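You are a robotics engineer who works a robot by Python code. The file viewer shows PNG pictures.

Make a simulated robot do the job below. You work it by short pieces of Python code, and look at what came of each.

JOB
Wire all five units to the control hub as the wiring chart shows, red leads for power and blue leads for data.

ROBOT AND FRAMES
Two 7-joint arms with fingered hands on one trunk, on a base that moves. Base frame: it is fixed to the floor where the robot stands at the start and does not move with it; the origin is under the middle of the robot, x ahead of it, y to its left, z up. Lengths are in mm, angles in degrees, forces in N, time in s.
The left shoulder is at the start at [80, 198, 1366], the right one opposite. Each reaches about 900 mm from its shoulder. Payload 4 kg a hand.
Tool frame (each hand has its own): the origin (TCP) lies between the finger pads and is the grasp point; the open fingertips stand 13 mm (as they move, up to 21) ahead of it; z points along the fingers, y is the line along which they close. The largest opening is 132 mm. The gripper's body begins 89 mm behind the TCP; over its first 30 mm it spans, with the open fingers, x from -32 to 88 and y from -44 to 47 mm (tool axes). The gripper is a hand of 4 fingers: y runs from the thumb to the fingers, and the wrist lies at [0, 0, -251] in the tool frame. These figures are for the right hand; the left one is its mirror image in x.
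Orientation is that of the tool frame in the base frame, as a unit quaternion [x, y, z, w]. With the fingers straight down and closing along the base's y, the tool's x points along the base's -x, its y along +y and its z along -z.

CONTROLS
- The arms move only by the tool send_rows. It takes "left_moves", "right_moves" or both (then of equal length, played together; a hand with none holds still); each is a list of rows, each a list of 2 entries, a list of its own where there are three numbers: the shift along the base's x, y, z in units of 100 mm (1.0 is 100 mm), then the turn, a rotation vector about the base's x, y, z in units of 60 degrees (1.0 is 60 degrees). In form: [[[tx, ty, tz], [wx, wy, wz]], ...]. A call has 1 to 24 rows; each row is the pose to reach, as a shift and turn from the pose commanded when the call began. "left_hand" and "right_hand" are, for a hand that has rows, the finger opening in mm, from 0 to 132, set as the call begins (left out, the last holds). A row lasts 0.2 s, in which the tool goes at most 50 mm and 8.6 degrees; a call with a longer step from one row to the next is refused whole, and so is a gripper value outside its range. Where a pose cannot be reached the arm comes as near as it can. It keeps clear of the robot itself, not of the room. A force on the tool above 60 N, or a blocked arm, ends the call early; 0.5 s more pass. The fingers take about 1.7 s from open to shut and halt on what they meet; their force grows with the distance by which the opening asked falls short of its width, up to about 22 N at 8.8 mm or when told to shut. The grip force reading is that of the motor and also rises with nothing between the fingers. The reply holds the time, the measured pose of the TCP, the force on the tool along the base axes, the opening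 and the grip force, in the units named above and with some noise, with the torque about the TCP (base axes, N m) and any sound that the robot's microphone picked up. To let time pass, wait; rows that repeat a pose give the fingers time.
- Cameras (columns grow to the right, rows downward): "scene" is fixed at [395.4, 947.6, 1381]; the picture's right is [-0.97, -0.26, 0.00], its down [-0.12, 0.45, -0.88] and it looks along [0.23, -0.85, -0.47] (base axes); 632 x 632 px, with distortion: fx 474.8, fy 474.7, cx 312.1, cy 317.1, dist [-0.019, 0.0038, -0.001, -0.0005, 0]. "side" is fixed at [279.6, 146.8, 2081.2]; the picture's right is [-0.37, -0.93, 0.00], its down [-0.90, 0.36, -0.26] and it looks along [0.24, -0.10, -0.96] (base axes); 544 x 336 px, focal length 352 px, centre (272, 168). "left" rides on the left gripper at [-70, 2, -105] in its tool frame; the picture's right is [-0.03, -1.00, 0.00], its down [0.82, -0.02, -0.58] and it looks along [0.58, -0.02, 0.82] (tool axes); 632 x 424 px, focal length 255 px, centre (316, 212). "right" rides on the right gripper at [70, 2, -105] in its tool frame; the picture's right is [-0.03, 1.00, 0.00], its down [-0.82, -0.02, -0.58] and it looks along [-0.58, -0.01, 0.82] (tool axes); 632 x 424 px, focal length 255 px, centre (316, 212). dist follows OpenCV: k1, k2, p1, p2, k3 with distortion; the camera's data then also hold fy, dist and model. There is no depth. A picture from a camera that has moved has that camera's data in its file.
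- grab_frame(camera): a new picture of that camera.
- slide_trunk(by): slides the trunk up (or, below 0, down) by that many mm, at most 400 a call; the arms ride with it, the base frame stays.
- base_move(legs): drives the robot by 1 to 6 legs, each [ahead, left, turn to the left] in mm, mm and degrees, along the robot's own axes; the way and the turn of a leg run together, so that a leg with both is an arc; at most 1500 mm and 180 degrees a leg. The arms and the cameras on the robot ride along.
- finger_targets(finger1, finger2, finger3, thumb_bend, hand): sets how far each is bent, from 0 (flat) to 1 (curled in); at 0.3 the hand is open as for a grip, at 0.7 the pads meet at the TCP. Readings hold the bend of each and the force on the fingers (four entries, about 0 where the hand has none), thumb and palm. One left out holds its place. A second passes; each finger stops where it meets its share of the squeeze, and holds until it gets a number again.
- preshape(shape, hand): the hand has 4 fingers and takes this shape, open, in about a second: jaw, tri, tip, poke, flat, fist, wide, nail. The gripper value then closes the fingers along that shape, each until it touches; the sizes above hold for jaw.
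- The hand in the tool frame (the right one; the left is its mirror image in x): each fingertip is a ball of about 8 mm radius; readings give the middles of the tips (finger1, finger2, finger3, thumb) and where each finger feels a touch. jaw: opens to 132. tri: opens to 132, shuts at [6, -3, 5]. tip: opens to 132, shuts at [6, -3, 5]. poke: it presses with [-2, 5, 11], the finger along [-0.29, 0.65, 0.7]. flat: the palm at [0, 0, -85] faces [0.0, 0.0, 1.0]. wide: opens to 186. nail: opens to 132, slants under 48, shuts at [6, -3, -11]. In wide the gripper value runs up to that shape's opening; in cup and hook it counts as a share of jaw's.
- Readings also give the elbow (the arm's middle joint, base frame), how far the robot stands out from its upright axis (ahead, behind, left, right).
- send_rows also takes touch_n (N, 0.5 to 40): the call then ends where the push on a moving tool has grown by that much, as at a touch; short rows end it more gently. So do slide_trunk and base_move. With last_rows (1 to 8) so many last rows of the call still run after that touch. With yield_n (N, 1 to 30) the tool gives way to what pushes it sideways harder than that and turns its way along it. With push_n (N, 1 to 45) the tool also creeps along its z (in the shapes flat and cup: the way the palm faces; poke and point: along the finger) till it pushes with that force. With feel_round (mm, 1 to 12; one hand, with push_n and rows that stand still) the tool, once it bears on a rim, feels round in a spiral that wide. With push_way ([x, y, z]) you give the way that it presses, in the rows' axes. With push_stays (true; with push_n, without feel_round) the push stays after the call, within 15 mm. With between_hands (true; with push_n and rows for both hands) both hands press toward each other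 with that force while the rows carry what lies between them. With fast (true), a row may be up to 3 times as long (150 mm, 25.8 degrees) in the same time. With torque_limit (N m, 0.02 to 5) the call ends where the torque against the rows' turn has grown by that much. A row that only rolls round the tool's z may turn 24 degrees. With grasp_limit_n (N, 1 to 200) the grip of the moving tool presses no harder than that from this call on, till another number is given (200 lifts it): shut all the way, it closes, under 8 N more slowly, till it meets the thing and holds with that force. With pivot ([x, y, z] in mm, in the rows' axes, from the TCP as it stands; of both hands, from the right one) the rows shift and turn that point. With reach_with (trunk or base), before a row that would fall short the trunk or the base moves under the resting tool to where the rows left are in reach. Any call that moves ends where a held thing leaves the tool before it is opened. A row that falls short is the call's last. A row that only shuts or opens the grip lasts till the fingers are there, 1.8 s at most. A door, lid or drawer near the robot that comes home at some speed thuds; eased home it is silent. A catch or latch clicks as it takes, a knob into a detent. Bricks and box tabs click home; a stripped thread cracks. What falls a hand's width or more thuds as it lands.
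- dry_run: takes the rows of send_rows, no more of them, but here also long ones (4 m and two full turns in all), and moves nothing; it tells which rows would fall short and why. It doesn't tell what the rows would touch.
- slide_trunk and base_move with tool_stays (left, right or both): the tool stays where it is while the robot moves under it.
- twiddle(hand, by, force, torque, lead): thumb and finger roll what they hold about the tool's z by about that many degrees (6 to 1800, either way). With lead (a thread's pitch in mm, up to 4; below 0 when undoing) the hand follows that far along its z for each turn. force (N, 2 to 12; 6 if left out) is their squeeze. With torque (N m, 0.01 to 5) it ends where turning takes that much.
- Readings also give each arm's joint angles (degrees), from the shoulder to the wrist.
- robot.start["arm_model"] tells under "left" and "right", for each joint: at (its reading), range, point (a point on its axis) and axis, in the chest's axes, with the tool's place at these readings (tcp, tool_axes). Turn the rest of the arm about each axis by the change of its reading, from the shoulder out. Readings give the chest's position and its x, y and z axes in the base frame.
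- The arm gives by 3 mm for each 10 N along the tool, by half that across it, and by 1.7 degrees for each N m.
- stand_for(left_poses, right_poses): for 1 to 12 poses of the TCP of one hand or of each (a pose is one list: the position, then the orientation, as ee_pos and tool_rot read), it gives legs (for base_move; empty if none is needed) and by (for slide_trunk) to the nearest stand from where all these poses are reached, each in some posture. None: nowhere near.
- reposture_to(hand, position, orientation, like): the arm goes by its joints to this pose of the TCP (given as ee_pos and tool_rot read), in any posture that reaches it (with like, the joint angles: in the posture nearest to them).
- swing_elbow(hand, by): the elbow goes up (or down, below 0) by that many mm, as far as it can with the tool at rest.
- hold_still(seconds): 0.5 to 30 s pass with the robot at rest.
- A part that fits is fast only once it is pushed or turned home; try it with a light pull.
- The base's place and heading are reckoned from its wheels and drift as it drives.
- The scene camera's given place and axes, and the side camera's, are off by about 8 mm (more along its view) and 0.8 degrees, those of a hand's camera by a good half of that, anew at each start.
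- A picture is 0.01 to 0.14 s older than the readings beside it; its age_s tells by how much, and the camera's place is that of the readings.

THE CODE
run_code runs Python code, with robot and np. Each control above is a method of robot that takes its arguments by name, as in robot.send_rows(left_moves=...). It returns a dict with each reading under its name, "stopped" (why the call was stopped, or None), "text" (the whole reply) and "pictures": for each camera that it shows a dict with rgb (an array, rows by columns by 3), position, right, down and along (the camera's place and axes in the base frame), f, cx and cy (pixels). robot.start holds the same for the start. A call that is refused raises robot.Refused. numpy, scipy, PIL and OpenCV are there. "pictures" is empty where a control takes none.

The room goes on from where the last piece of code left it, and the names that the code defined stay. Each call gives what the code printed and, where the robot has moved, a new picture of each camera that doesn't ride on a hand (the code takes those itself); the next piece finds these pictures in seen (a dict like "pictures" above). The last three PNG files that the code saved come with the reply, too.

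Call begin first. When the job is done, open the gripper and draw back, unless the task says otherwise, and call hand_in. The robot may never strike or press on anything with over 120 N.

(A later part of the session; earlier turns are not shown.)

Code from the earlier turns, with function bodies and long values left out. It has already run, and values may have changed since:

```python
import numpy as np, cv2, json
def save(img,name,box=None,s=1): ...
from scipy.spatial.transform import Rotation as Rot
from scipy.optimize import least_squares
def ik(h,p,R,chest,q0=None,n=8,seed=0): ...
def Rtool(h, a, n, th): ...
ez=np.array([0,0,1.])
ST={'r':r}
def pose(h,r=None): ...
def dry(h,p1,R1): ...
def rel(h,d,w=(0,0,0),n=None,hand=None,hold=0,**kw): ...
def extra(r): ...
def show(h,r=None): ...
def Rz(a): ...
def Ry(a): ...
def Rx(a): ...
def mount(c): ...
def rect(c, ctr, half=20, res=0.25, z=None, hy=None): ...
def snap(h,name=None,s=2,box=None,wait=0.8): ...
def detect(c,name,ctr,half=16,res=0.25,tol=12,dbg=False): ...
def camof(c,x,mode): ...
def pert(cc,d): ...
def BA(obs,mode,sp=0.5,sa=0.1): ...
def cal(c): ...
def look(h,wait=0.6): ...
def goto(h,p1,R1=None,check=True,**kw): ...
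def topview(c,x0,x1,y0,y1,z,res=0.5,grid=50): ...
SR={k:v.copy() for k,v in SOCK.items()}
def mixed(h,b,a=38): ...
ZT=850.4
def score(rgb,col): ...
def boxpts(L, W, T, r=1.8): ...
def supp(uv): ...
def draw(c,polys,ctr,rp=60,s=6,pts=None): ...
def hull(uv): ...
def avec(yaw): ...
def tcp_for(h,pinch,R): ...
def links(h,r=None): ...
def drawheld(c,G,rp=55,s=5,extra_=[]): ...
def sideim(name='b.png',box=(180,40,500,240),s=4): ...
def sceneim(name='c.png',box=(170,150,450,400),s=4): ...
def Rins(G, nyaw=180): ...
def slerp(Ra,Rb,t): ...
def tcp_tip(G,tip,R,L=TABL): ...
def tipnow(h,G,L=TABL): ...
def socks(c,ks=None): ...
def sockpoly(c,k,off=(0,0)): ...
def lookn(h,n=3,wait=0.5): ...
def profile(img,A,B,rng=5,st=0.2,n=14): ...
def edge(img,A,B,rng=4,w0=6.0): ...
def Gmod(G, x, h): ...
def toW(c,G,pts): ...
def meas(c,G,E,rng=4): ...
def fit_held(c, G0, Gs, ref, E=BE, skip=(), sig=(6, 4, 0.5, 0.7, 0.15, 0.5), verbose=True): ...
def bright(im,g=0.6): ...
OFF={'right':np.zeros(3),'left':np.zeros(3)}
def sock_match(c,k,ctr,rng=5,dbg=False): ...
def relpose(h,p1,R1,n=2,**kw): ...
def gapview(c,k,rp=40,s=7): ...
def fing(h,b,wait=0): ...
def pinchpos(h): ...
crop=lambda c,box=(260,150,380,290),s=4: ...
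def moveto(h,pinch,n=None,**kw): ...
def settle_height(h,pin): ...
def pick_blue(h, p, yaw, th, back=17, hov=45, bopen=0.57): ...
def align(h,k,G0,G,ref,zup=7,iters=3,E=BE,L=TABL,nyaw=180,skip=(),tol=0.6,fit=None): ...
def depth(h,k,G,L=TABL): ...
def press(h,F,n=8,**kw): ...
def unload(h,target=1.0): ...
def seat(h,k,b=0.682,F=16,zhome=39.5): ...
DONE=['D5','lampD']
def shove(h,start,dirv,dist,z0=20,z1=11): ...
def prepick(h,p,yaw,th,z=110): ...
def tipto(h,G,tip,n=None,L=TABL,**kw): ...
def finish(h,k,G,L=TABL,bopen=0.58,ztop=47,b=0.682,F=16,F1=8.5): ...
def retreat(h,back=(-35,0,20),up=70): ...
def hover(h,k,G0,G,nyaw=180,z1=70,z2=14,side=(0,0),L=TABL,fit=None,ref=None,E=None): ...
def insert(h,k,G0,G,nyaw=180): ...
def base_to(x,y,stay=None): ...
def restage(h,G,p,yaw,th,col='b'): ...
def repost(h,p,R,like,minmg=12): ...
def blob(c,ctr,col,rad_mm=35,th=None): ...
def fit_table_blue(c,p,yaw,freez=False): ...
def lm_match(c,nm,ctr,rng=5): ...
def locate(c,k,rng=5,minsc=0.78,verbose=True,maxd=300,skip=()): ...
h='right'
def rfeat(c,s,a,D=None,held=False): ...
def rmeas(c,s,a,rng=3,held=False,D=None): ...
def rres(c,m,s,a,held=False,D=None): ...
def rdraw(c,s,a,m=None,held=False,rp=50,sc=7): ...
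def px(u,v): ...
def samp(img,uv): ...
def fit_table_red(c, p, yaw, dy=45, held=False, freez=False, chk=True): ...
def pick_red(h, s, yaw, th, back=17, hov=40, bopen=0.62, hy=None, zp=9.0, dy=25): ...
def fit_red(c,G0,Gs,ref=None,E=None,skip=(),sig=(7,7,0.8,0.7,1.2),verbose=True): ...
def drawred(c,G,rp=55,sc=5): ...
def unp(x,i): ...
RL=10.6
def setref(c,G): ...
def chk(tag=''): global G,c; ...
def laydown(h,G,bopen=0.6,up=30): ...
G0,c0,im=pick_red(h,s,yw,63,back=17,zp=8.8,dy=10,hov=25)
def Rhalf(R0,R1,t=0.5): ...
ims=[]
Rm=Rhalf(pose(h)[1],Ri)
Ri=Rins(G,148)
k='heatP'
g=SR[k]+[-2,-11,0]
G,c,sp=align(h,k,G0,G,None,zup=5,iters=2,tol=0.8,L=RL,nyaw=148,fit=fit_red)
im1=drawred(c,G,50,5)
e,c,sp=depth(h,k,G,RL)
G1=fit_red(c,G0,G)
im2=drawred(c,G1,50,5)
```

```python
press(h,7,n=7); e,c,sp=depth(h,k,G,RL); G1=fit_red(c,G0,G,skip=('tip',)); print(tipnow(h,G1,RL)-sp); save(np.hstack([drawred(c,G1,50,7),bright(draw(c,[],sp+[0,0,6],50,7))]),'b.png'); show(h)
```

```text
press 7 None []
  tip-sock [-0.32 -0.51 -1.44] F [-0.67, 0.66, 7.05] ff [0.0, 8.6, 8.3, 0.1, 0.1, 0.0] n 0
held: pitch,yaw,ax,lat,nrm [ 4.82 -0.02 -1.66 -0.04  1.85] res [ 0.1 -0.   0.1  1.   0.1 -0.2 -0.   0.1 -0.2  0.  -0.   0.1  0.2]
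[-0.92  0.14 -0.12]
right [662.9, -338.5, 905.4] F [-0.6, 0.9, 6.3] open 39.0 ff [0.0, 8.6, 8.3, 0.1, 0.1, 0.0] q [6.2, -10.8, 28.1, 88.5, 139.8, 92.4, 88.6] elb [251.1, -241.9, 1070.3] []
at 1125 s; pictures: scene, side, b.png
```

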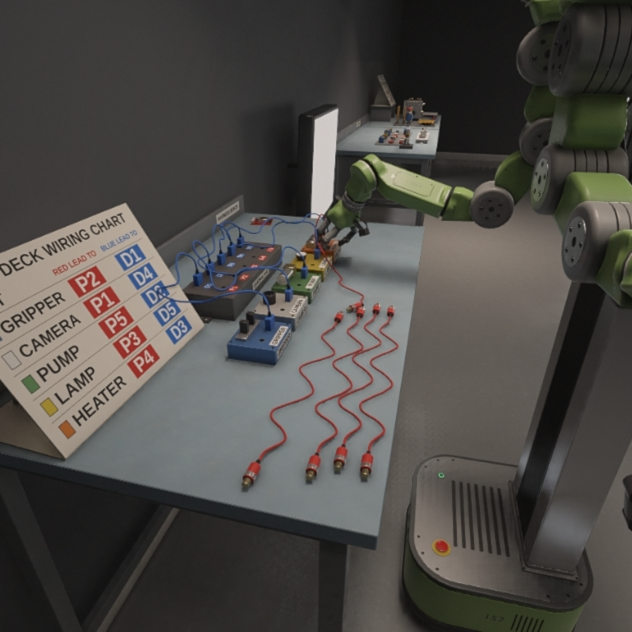

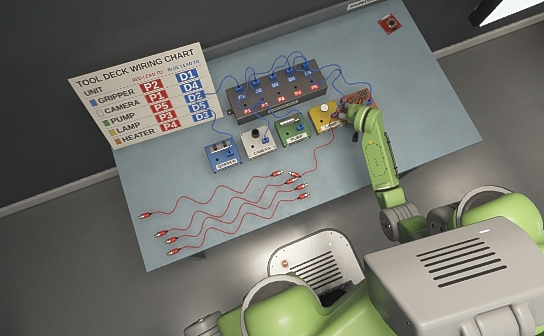

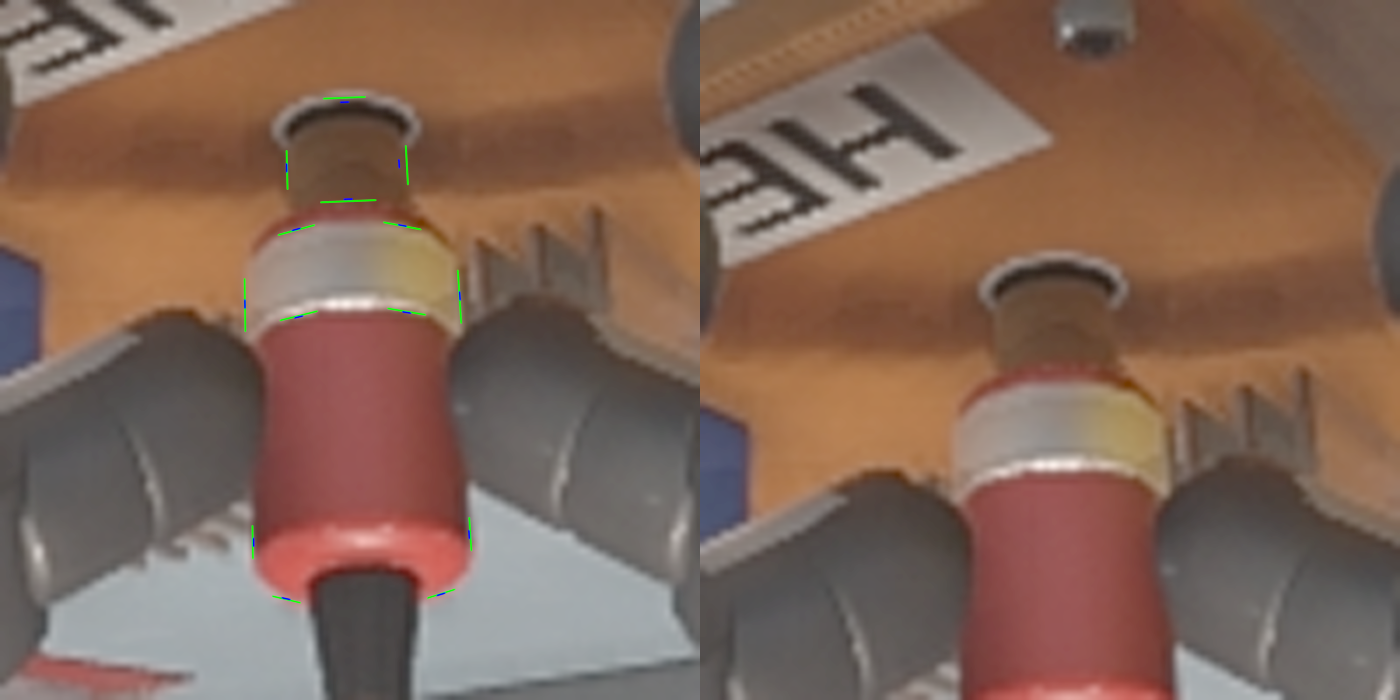

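```python
unload(h); rel(h,[0,0,3],n=2); c=lookn(h,2); G=fit_red(c,G0,G1,skip=('tip',)); im0=drawred(c,G,50,5); sp,sy,ob=locate(c,k); print(tipnow(h,G,RL)-sp)
nn=avec(148)
tipto(h,G,sp+1.6*nn+[0,0,2.5]); c=lookn(h,2); print(tipnow(h,G,RL)-sp); im1=drawred(c,G,50,5)
press(h,4,n=10); e,c,sp=depth(h,k,G,RL); G1=fit_red(c,G0,G,skip=('tip',)); im2=drawred(c,G1,50,5); save(np.hstack([im0,im1,im2]),'b.png')
```

```text
held: pitch,yaw,ax,lat,nrm [ 4.41  0.53 -0.46 -0.09  0.82] res [ 0.4  0.   0.3 -1.   0.1 -0.1  0.3  0.1 -0.5 -0.  -0.   0.5  0.1]
sock heatP off [-5.63 -9.9   0.6  -1.06]  res None
[0.63 0.1  2.38]
[-2.87 -1.3   0.18]
  press 4 None []
  tip-sock [-1.96 -0.05 -4.46] F [0.14, 1.1, 3.9] ff [0.0, 8.2, 7.0, 0.0, 0.0, 0.0] n 0
held: pitch,yaw,ax,lat,nrm [ 5.44 -0.94 -1.13 -0.14  1.54] res [ 0.8  0.1  0.1 -2.   0.  -0.1  0.   0.1 -0.2  0.  -0.1  0.1  0.3]
at 1133 s; pictures: scene, side, b.png
```

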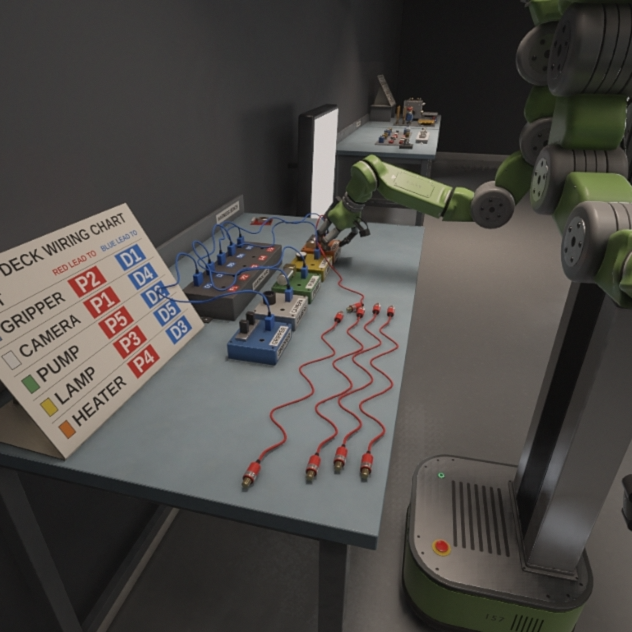

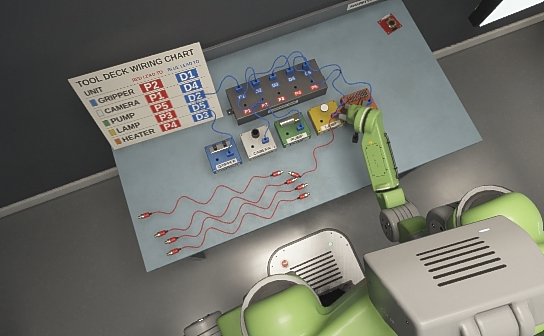

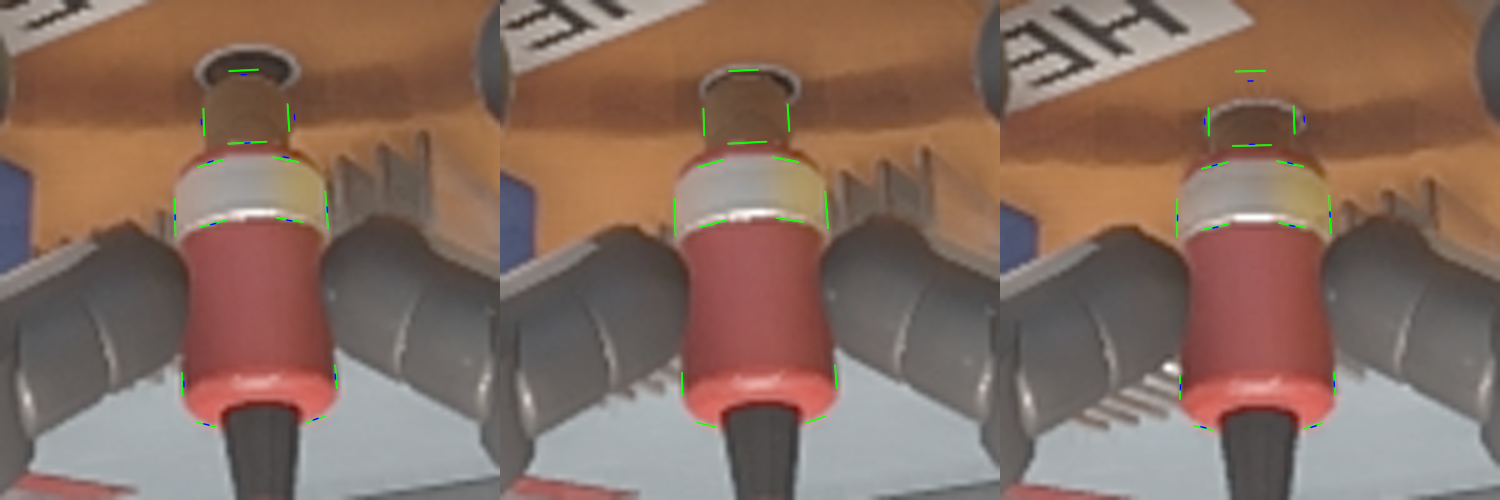

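```python
ims=[]
for F in (8,11):
    r=press(h,F,n=7); e,c,sp=depth(h,k,G,RL); G1=fit_red(c,G0,G1,skip=('tip','barl','barr'),sig=(7,7,2,0.7,1.2)); print(tipnow(h,G1,RL)-sp,'pinch',pinchpos(h)-sp,extra(ST['r'])); ims.append(drawred(c,G1,50,6))
    if any('snap' in x for x in extra(r)): break
save(np.hstack(ims),'b.png')
```

```text
press 8 None []
  tip-sock [-2.23 -1.59 -7.37] F [-0.36, 1.3, 6.87] ff [0.0, 9.0, 8.0, 0.1, 0.0, 0.1] n 0
held: pitch,yaw,ax,lat,nrm [ 5.85 -1.42 -1.72 -0.25  1.7 ] res [ 0.1  0.1 -0.1 -0.1 -0.1  0.2 -0.2 -0.1 -0.1  0.1  0.1]
[-2.93  0.03 -6.05] pinch [-2.26 -1.83 17.65] []
  press 11 None []
  tip-sock [-2.44 -0.86 -8.51] F [-0.1, 0.64, 9.7] ff [0.1, 9.6, 8.8, 0.0, 0.0, 0.0] n 0
held: pitch,yaw,ax,lat,nrm [ 5.37  0.75 -2.62  0.12  1.3 ] res [-0.1  0.  -1.5 -0.   0.   0.1 -0.1  0.1 -0.1  0.2  0.5]
[-3.31 -0.63 -6.35] pinch [-2.57 -1.12 16.51] []
at 1138 s; pictures: scene, side, b.png
```

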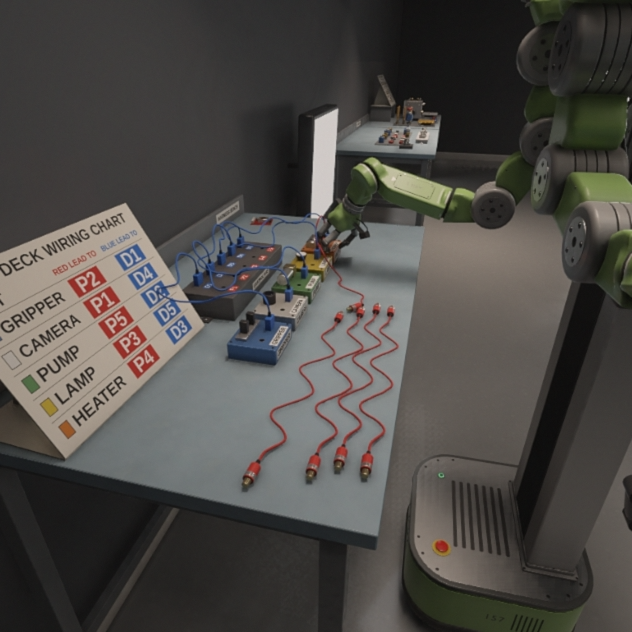

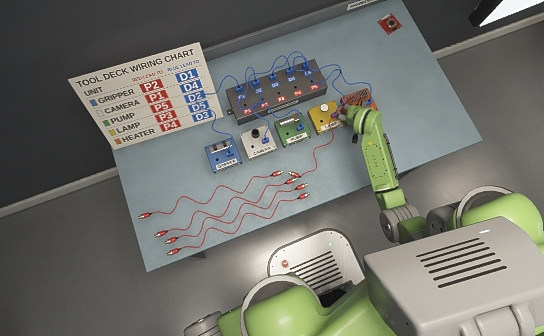

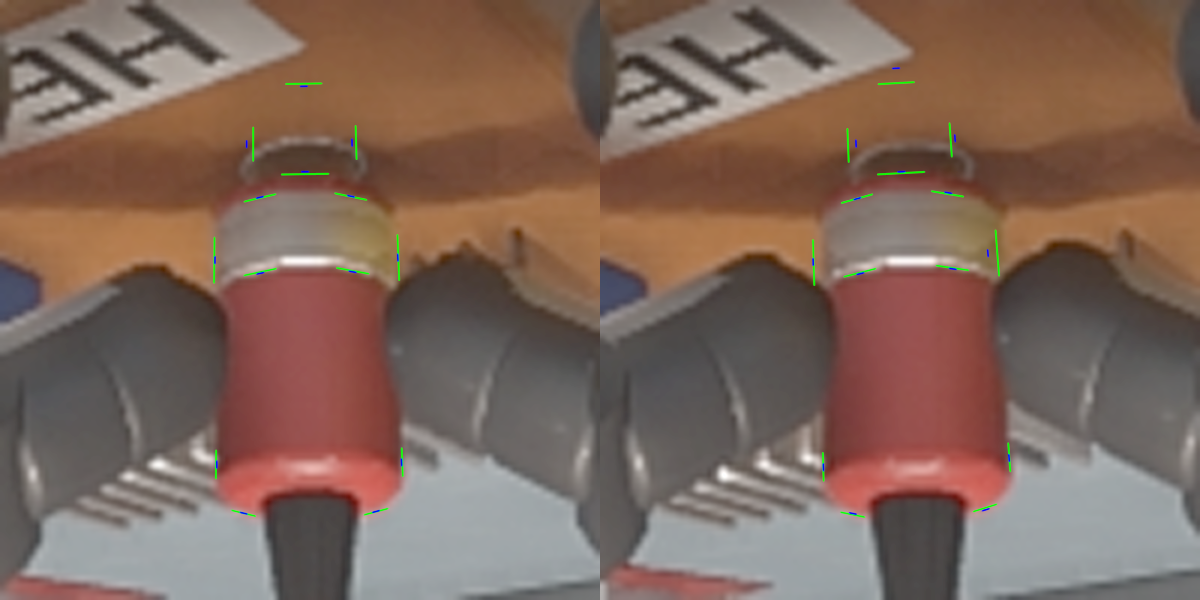

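```python
r=press(h,15,n=8); e,c,sp=depth(h,k,G,RL); G1=fit_red(c,G0,G1,skip=('tip','barl','barr'),sig=(7,7,3,0.7,1.2)); print(tipnow(h,G1,RL)-sp,'pinch',pinchpos(h)-sp,extra(ST['r']),ST['r'][h+'_fingertips']); save(np.hstack([drawred(c,G1,50,7),bright(draw(c,[],sp+[0,0,10],50,7))]),'b.png')
```

```text
press 15 None []
  tip-sock [ -1.06  -0.66 -16.78] F [-1.04, 0.93, 14.58] ff [3.1, 11.2, 9.8, 0.0, 0.0, 0.2] n 0
held: pitch,yaw,ax,lat,nrm [-6.07  6.64 -3.14  1.36 -0.72] res [-0.6  0.2  0.1 -0.4  0.  -0.1  0.2 -0.5  0.  -1.3  0.5]
[  1.5   -6.86 -13.17] pinch [-1.41 -0.91  8.24] [] [[17.6, 26.3, -11.3], [-18.1, 13.5, 4.3], [-18.2, -12.4, 2.6], [18.8, -26.6, -10.9]]
at 1140 s; pictures: scene, side, b.png
```

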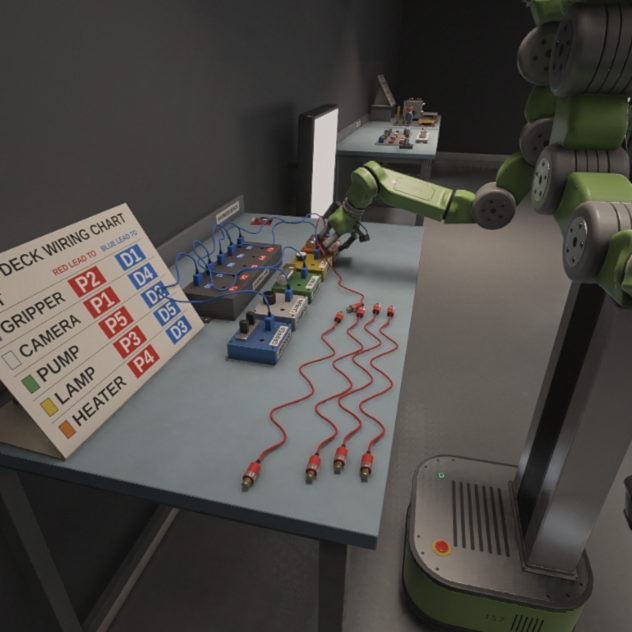

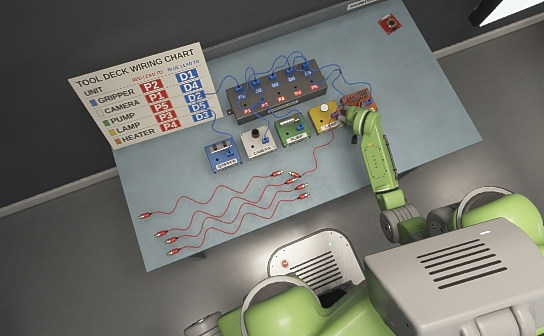

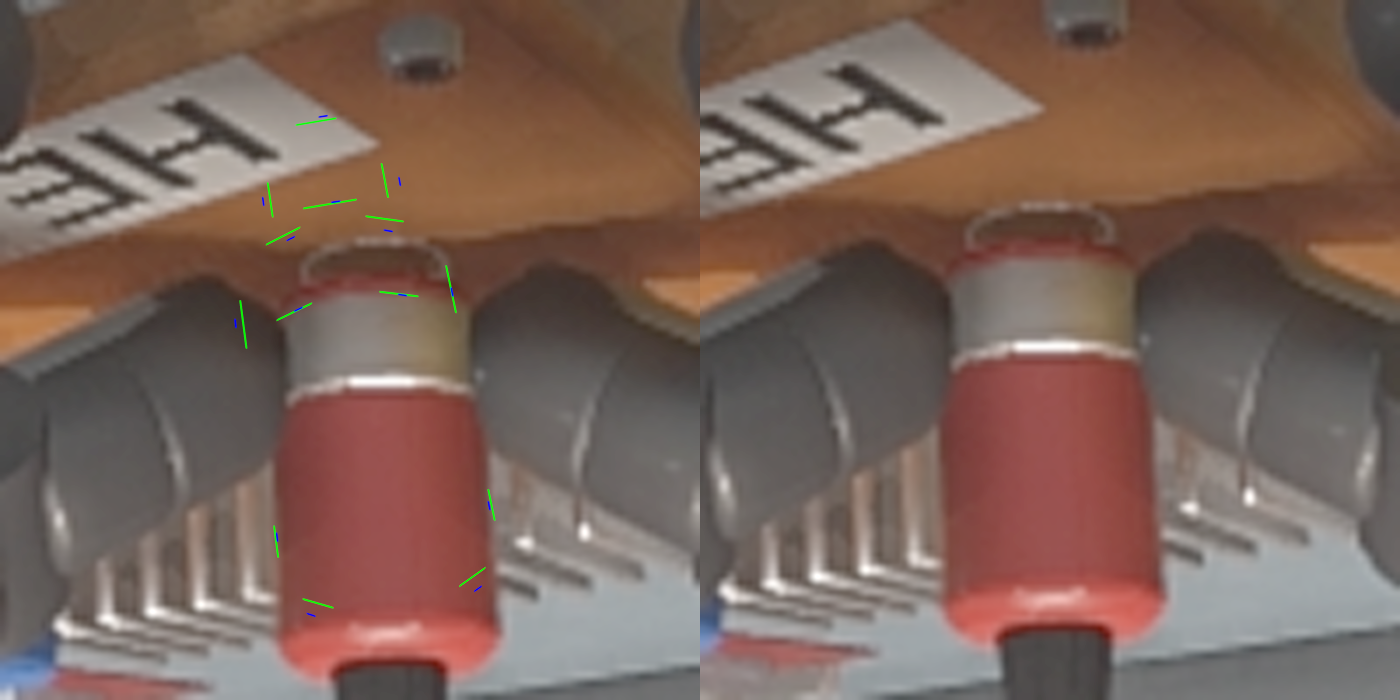

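```python
def fit_stand(c,sp,z0=4.2,verbose=True):
    # plug standing in its socket: returns the shoulder's place
    x=np.r_[sp[:2],sp[2]+z0]; a=-ez
    for it in range(3):
        m=rmeas(c,x,a,4 if it<2 else 2,False)
        f=lambda x: np.r_[[v/0.25*min(1,m[k_][2]/0.12) for k_,v in rres(c,m,x,a).items() if k_[:3] not in('tip','bar','rin')],(x[:2]-sp[:2])/1.0,(x[2]-sp[2]-z0)/3]
        o=least_squares(f,x,loss='soft_l1' if it<2 else 'cauchy',f_scale=1.5); x=o.x
    if verbose: print('  standing',(x-sp).round(1),'res',(o.fun[:-3]*.25).round(1))
    return x,bright(rdraw(c,x,a,m,False,55,4))
unload(h); fing(h,0.62,0.5)
moveto(h,sp+[0,0,47]); c=lookn(h,2); sp,sy,ob=locate(c,k,skip=(k,)); x,im0=fit_stand(c,sp); e=pinchpos(h)-np.r_[x[:2],sp[2]]; print(e)
if np.linalg.norm(e[:2])>1.2: rel(h,-e*[0.8,0.8,0]); c=lookn(h,2); print(pinchpos(h)-np.r_[x[:2],sp[2]])
r=fing(h,0.695,0.5); print(r[h+'_fingertips'][1:3],r[h+'_finger forces']); c=lookn(h,2)
save(np.hstack([im0,bright(draw(c,[],x+[0,0,10],55,4))]),'b.png')
```

```text
sock heatP off [ -5.6  -10.39   1.06  -1.05] heatL1:0.86 res 0.2
  standing [-0.8 -0.1  3.8] res [ 0.4  0.1 -0.4 -0.1 -1.4  0.3 -0.3  0.  -0.1  0.3  0.3]
[ 0.45  1.06 48.15]
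[[-17.8, 9.8, 4.8], [-17.8, -10.6, 5.4]] [0.0, 0.0, 0.0, 0.1, 0.0, 0.0]
at 1148 s; pictures: scene, side, b.png
```

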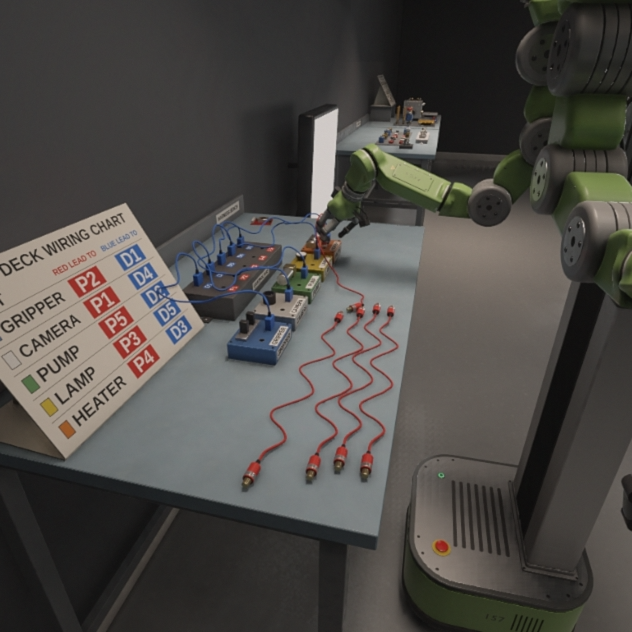

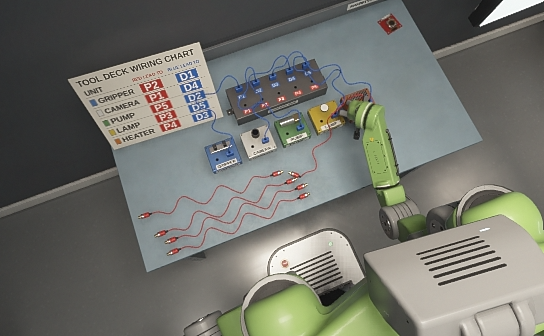

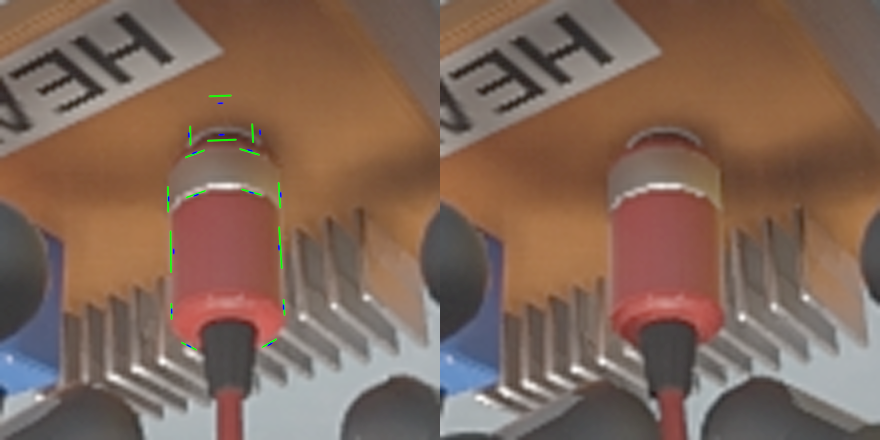

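```python
r=press(h,5,n=10); c=lookn(h,1); print(pinchpos(h)-sp,ST['r'][h+'_fingertips'][1:3],ST['r'][h+'_finger forces']); im0=bright(draw(c,[],x+[0,0,14],55,5))
r=press(h,16,n=10); c=lookn(h,2); print(pinchpos(h)-sp,ST['r'][h+'_fingertips'][1:3],ST['r'][h+'_finger forces'],ST['r'][h+'_mean force'],extra(ST['r'])); im1=bright(draw(c,[],x+[0,0,14],55,5))
save(np.hstack([im0,im1]),'b.png')
```

```text
press 5 None []
[ 0.13  0.27 38.05] [[-18.1, 9.2, 5.0], [-17.9, -10.7, 3.4]] [0.0, 3.3, 3.1, 0.1, 0.1, 0.0]
  press 16 None ['heard: snap']
[-0.04  0.88 31.57] [[-17.9, 10.3, 4.1], [-18.3, -11.1, 3.9]] [0.1, 4.6, 7.4, 0.0, 0.0, 0.0] [-0.56, -1.12, 14.68] []
at 1154 s; pictures: scene, side, b.png
```

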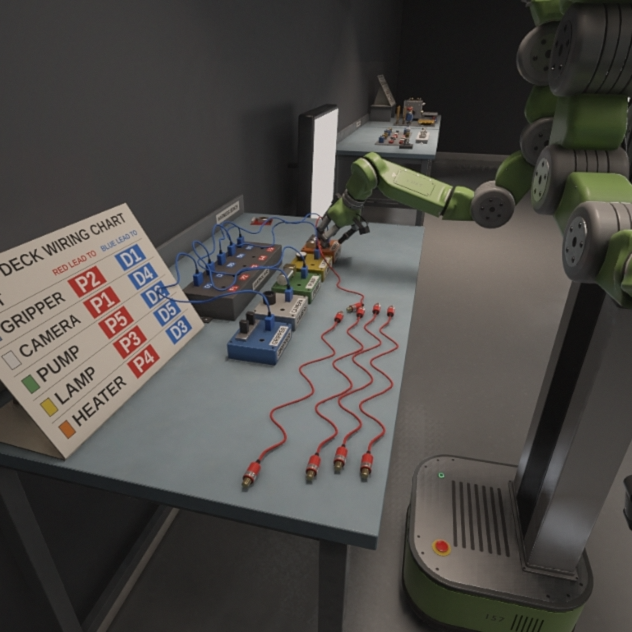

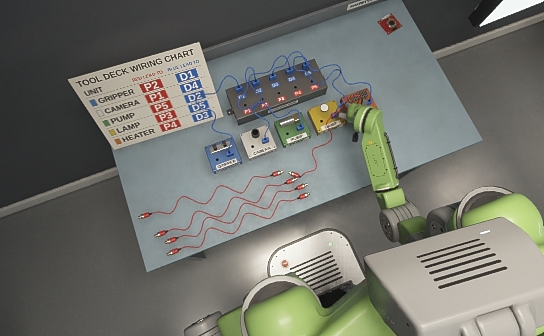

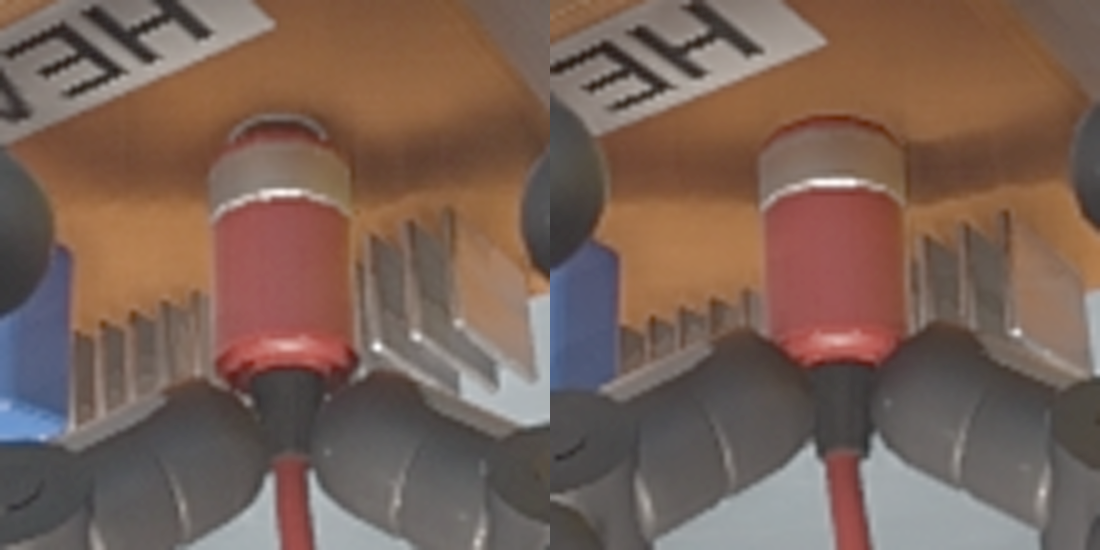

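```python
unload(h); rel(h,[0,0,3]); fing(h,0.61); c=lookn(h,2); x,im=fit_stand(c,sp,0.3); DONE.append('heatP'); save(im,'a.png')
retreat(h,back=(-32,18,20),up=90)
goto(h,tcp_for(h,[560,-330,1050],pose(h)[1]))
sideim(box=(220,60,420,220),s=6); sceneim(box=(270,200,410,350),s=6); show(h)
```

```text
standing [ 0.7  0.1 -0.6] res [ 0.4  0.3 -0.4 -0.2  1.3  0.1 -0.9  0.   0.   1.   0.1]
right [543.9, -320.0, 1044.9] F [0.0, 0.0, 0.6] open 38.9 ff [0.1, 0.0, 0.1, 0.1, 0.1, 0.1] q [4.9, -35.1, 49.0, 115.7, 122.2, 126.4, 67.2] elb [175.4, -231.5, 1093.3] []
at 1163 s; pictures: scene, side, a.png, b.png, c.png
```

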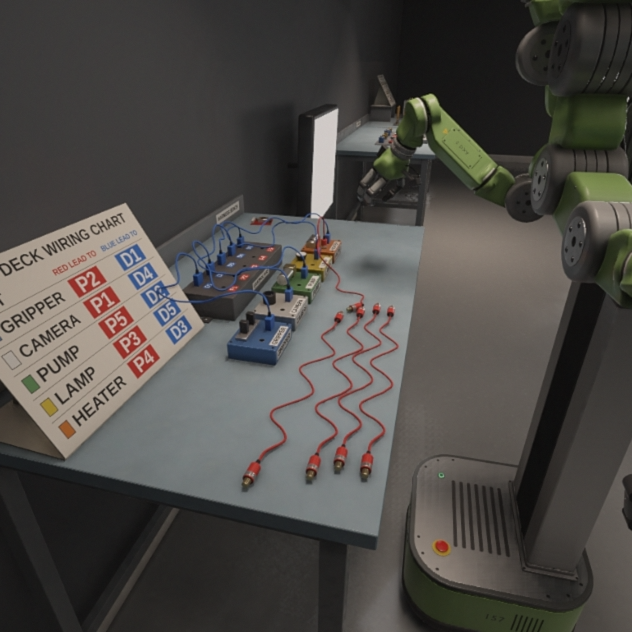

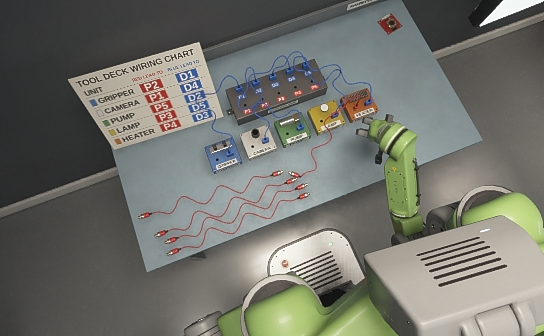

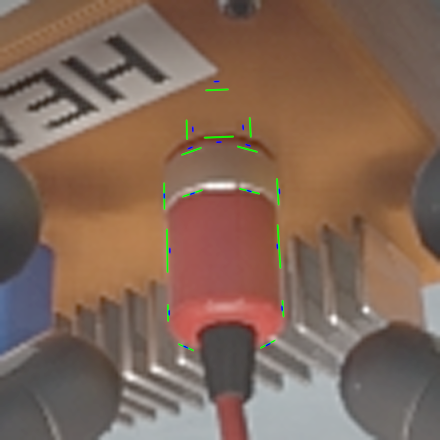

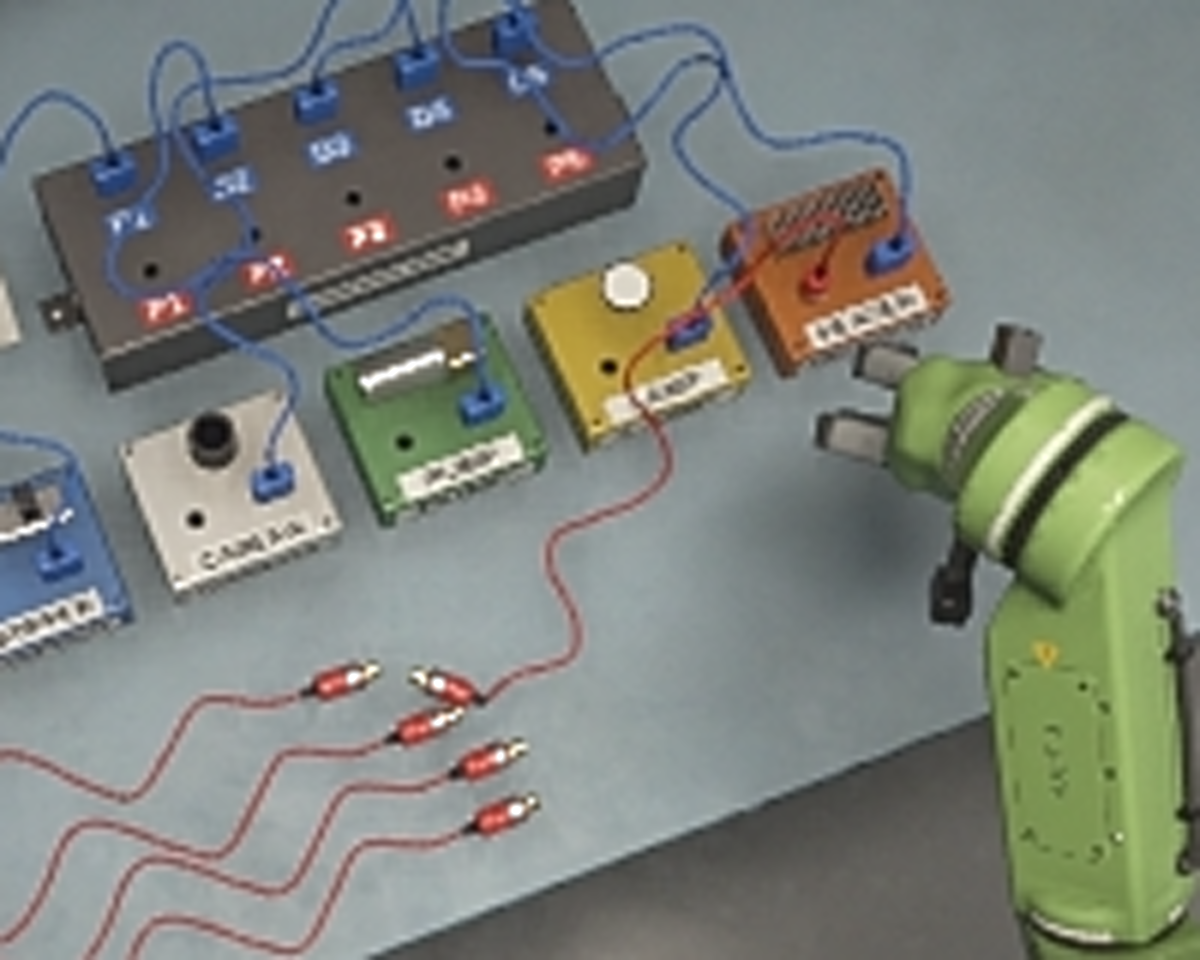

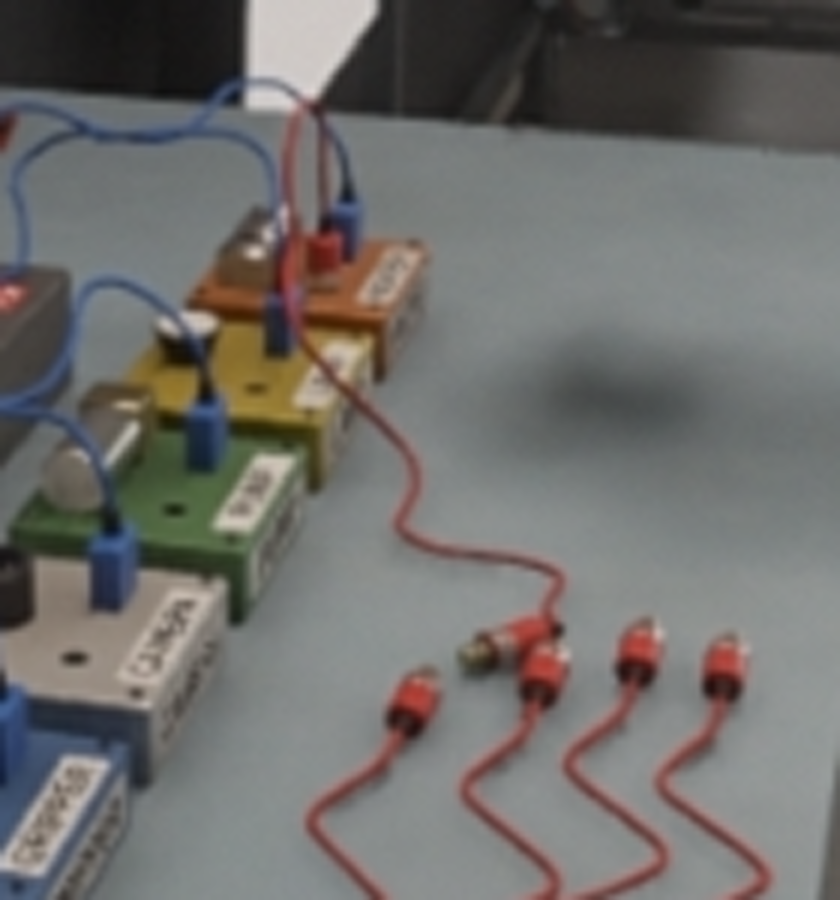

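```python
LN=[1,-19,57,60,103,-114,18]; LP=[10,-20,60,70,90,110,-40]
ch=np.array(ST['r']['chest position'])
for p,yw,th in(((540,-230,1060),80,45),((540,-230,1060),70,30),((540,-120,960),80,40),((568,-65,860),85,67),((540,-55,860),45,67),((505,-62,860),90,20)):
    Rr=Rtool(h,avec(yw),ez,th); print(p,yw,th,ik(h,tcp_for(h,p,Rr),Rr,ch,q0=np.array(LN,float),n=1)[0])
```

```text
(540, -230, 1060) 80 45 (np.float64(0.0), 3, array([  28.,  -36.,   88.,   59.,  121., -161.,   75.]))
(540, -230, 1060) 70 30 (np.float64(0.0), 8, array([  19.,  -39.,   86.,   74.,  100., -156.,   84.]))
(540, -120, 960) 80 40 (np.float64(0.0), 30, array([   7.,  -36.,   64.,   77.,   84., -124.,   56.]))
(568, -65, 860) 85 67 (np.float64(0.0), 37, array([  10.,  -16.,   50.,   39.,  100., -106.,   15.]))
(540, -55, 860) 45 67 (np.float64(0.0), 29, array([ -5., -27.,   3., 103.,  79., -47.,  23.]))
(505, -62, 860) 90 20 (np.float64(0.0), 36, array([ -18.,  -30.,   54.,   74.,   55., -111.,   56.]))
at 1163 s; pictures: none, as the robot has not moved
```

```python
def best_high(like,yaws,ths,xs=(540,580),ys=(-250,-180,-120,-60),z=1075,top=5):
    ch=np.array(ST['r']['chest position']); out=[]
    for x_ in xs:
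        for y_ in ys:
            for yw in yaws:
                for th in ths:
                    Rr=Rtool(h,avec(yw),ez,th); s_=ik(h,np.array([x_,y_,z],float),Rr,ch,q0=np.array(like,float),n=1)[0]
                    if s_[0]<0.5 and np.sign(s_[2][5])==np.sign(like[5]): out.append((s_[1],(x_,y_,z),yw,th,s_[2]))
    out.sort(key=lambda t:-t[0]); return out[:top]
B=best_high(LN,(50,70,90),(40,55,70))
for b in B: print(b)
```

```text
(44, (580, -60, 1075), 70, 70, array([   9.,  -22.,   35.,  100.,  102., -108.,   59.]))
(37, (580, -120, 1075), 70, 70, array([  20.,  -29.,   53.,   84.,  111., -119.,   57.]))
(37, (580, -60, 1075), 70, 55, array([   4.,  -29.,   56.,   91.,   91., -115.,   70.]))
(36, (540, -60, 1075), 70, 70, array([  11.,  -26.,   29.,  111.,  104., -110.,   61.]))
(36, (580, -250, 1075), 50, 70, array([  41.,  -30.,   48.,   91.,  112., -120.,   59.]))
at 1163 s; pictures: none, as the robot has not moved
```

```python
goto(h,[560,-200,1085],pose(h)[1])
b=B[1]; repost(h,np.array(b[1],float),Rtool(h,avec(b[2]),ez,b[3]),b[4])
Rr=Rtool(h,avec(80),ez,40)
goto(h,tcp_for(h,[540,-95,ZT+100],Rr),Rr); show(h)
c=lookn(h,2); sp,sy,ob=locate(c,'pumpP',rng=10); save(bright(c['rgb']),'a.png',s=2); save(bright(topview(c,440,660,-160,60,ZT+8,res=0.25)),'b.png')
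```

```text
ik (np.float64(0.0), 37, array([  20.,  -29.,   53.,   84.,  111., -119.,   57.]))
right [647.4, -107.0, 1067.2] F [0.2, -0.3, -0.7] open 38.9 ff [0.0, 0.1, 0.0, 0.0, 0.1, 0.0] q [5.2, -46.2, 59.0, 88.7, 77.0, -57.5, 20.4] elb [146.7, -228.4, 1100.6] ['stops so far: 1', "stopped (right hand): the arm was blocked (arm near the robot's body); the commanded pose is now the measured one"]
Traceback (most recent call last):
  File "code143", line 2, in <module>
    b=B[1]; repost(h,np.array(b[1],float),Rtool(h,avec(b[2]),ez,b[3]),b[4])
            ~~~~~~^^^^^^^^^^^^^^^^^^^^^^^^^^^^^^^^^^^^^^^^^^^^^^^^^^^^^^^^^
  File "code89", line 6, in repost
    assert np.linalg.norm(pose(h)[0]-p)<8
           ^^^^^^^^^^^^^^^^^^^^^^^^^^^^^^
AssertionError
at 1169 s; pictures: scene, side
```

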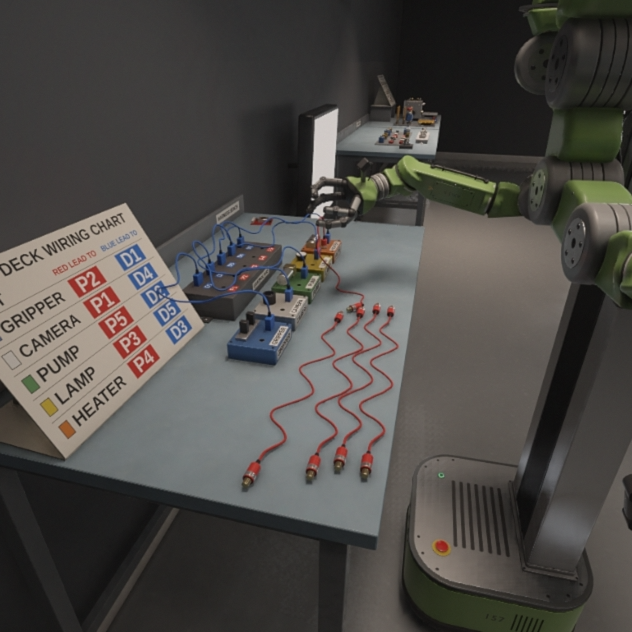

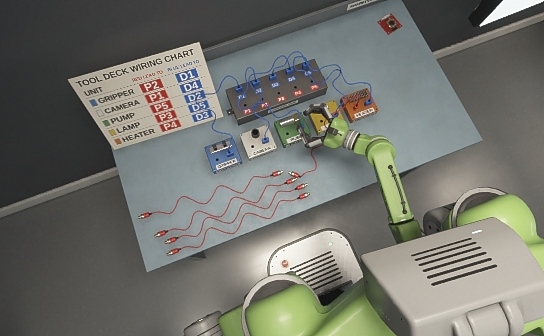

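```python
base_to(60,-35,stay='right'); show(h)
Rr=Rtool(h,avec(70),ez,55)
print(dry(h,np.array([570,-120,1050.]),Rr)['text'][:300])
```

```text
base [54.8, -35.3, -0.5] None ['stops so far: 1']
right [649.8, -106.1, 1067.2] F [0.3, 0.2, -0.4] open 38.9 ff [0.0, 0.0, 0.1, 0.0, 0.0, 0.0] q [4.0, -32.6, 58.2, 76.9, 75.3, -56.8, 22.2] elb [149.9, -233.7, 1091.7] ['stops so far: 1']
every row is in reach
right fingertips at the last pose, as now bent (base frame): [[595.0, -129.0, 1072.0], [588.0, -134.0, 1033.0], [546.0, -119.0, 1033.0], [544.0, -111.0, 1072.0]]
at 1171 s; pictures: scene, side
```

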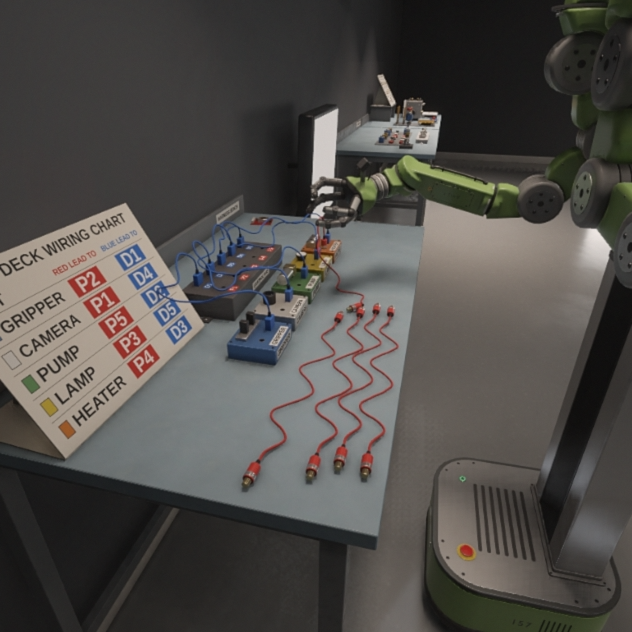

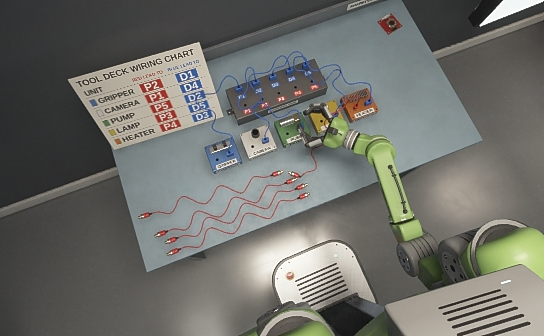

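```python
goto(h,[560,-120,1060],Rr,step=25); show(h)
Rr=Rtool(h,avec(80),ez,40)
goto(h,tcp_for(h,[540,-85,ZT+90],Rr),Rr,step=25); show(h)
c=lookn(h,2); sp,sy,ob=locate(c,'pumpP',rng=10); save(bright(c['rgb']),'a.png',s=2); save(bright(topview(c,440,660,-160,60,ZT+8,res=0.25)),'b.png')
```

```text
right [560.1, -121.5, 1060.0] F [0.7, -1.3, 0.9] open 38.9 ff [0.0, 0.0, 0.0, 0.1, 0.0, 0.1] q [12.7, -30.7, 78.2, 61.8, 94.1, -117.3, 59.3] elb [196.3, -251.0, 1136.6] ['stops so far: 1']
right [541.4, -75.6, 957.1] F [0.8, 0.2, 0.2] open 38.9 ff [0.0, 0.0, 0.0, 0.0, 0.0, 0.0] q [0.0, -24.9, 69.4, 57.2, 77.2, -113.9, 52.1] elb [209.9, -236.3, 1123.2] ['stops so far: 1']
sock pumpP off [  1.4  -11.48   0.42  -1.31] camP:0.99 pumpP:0.96 res 0.4
at 1175 s; pictures: scene, side, a.png, b.png
```

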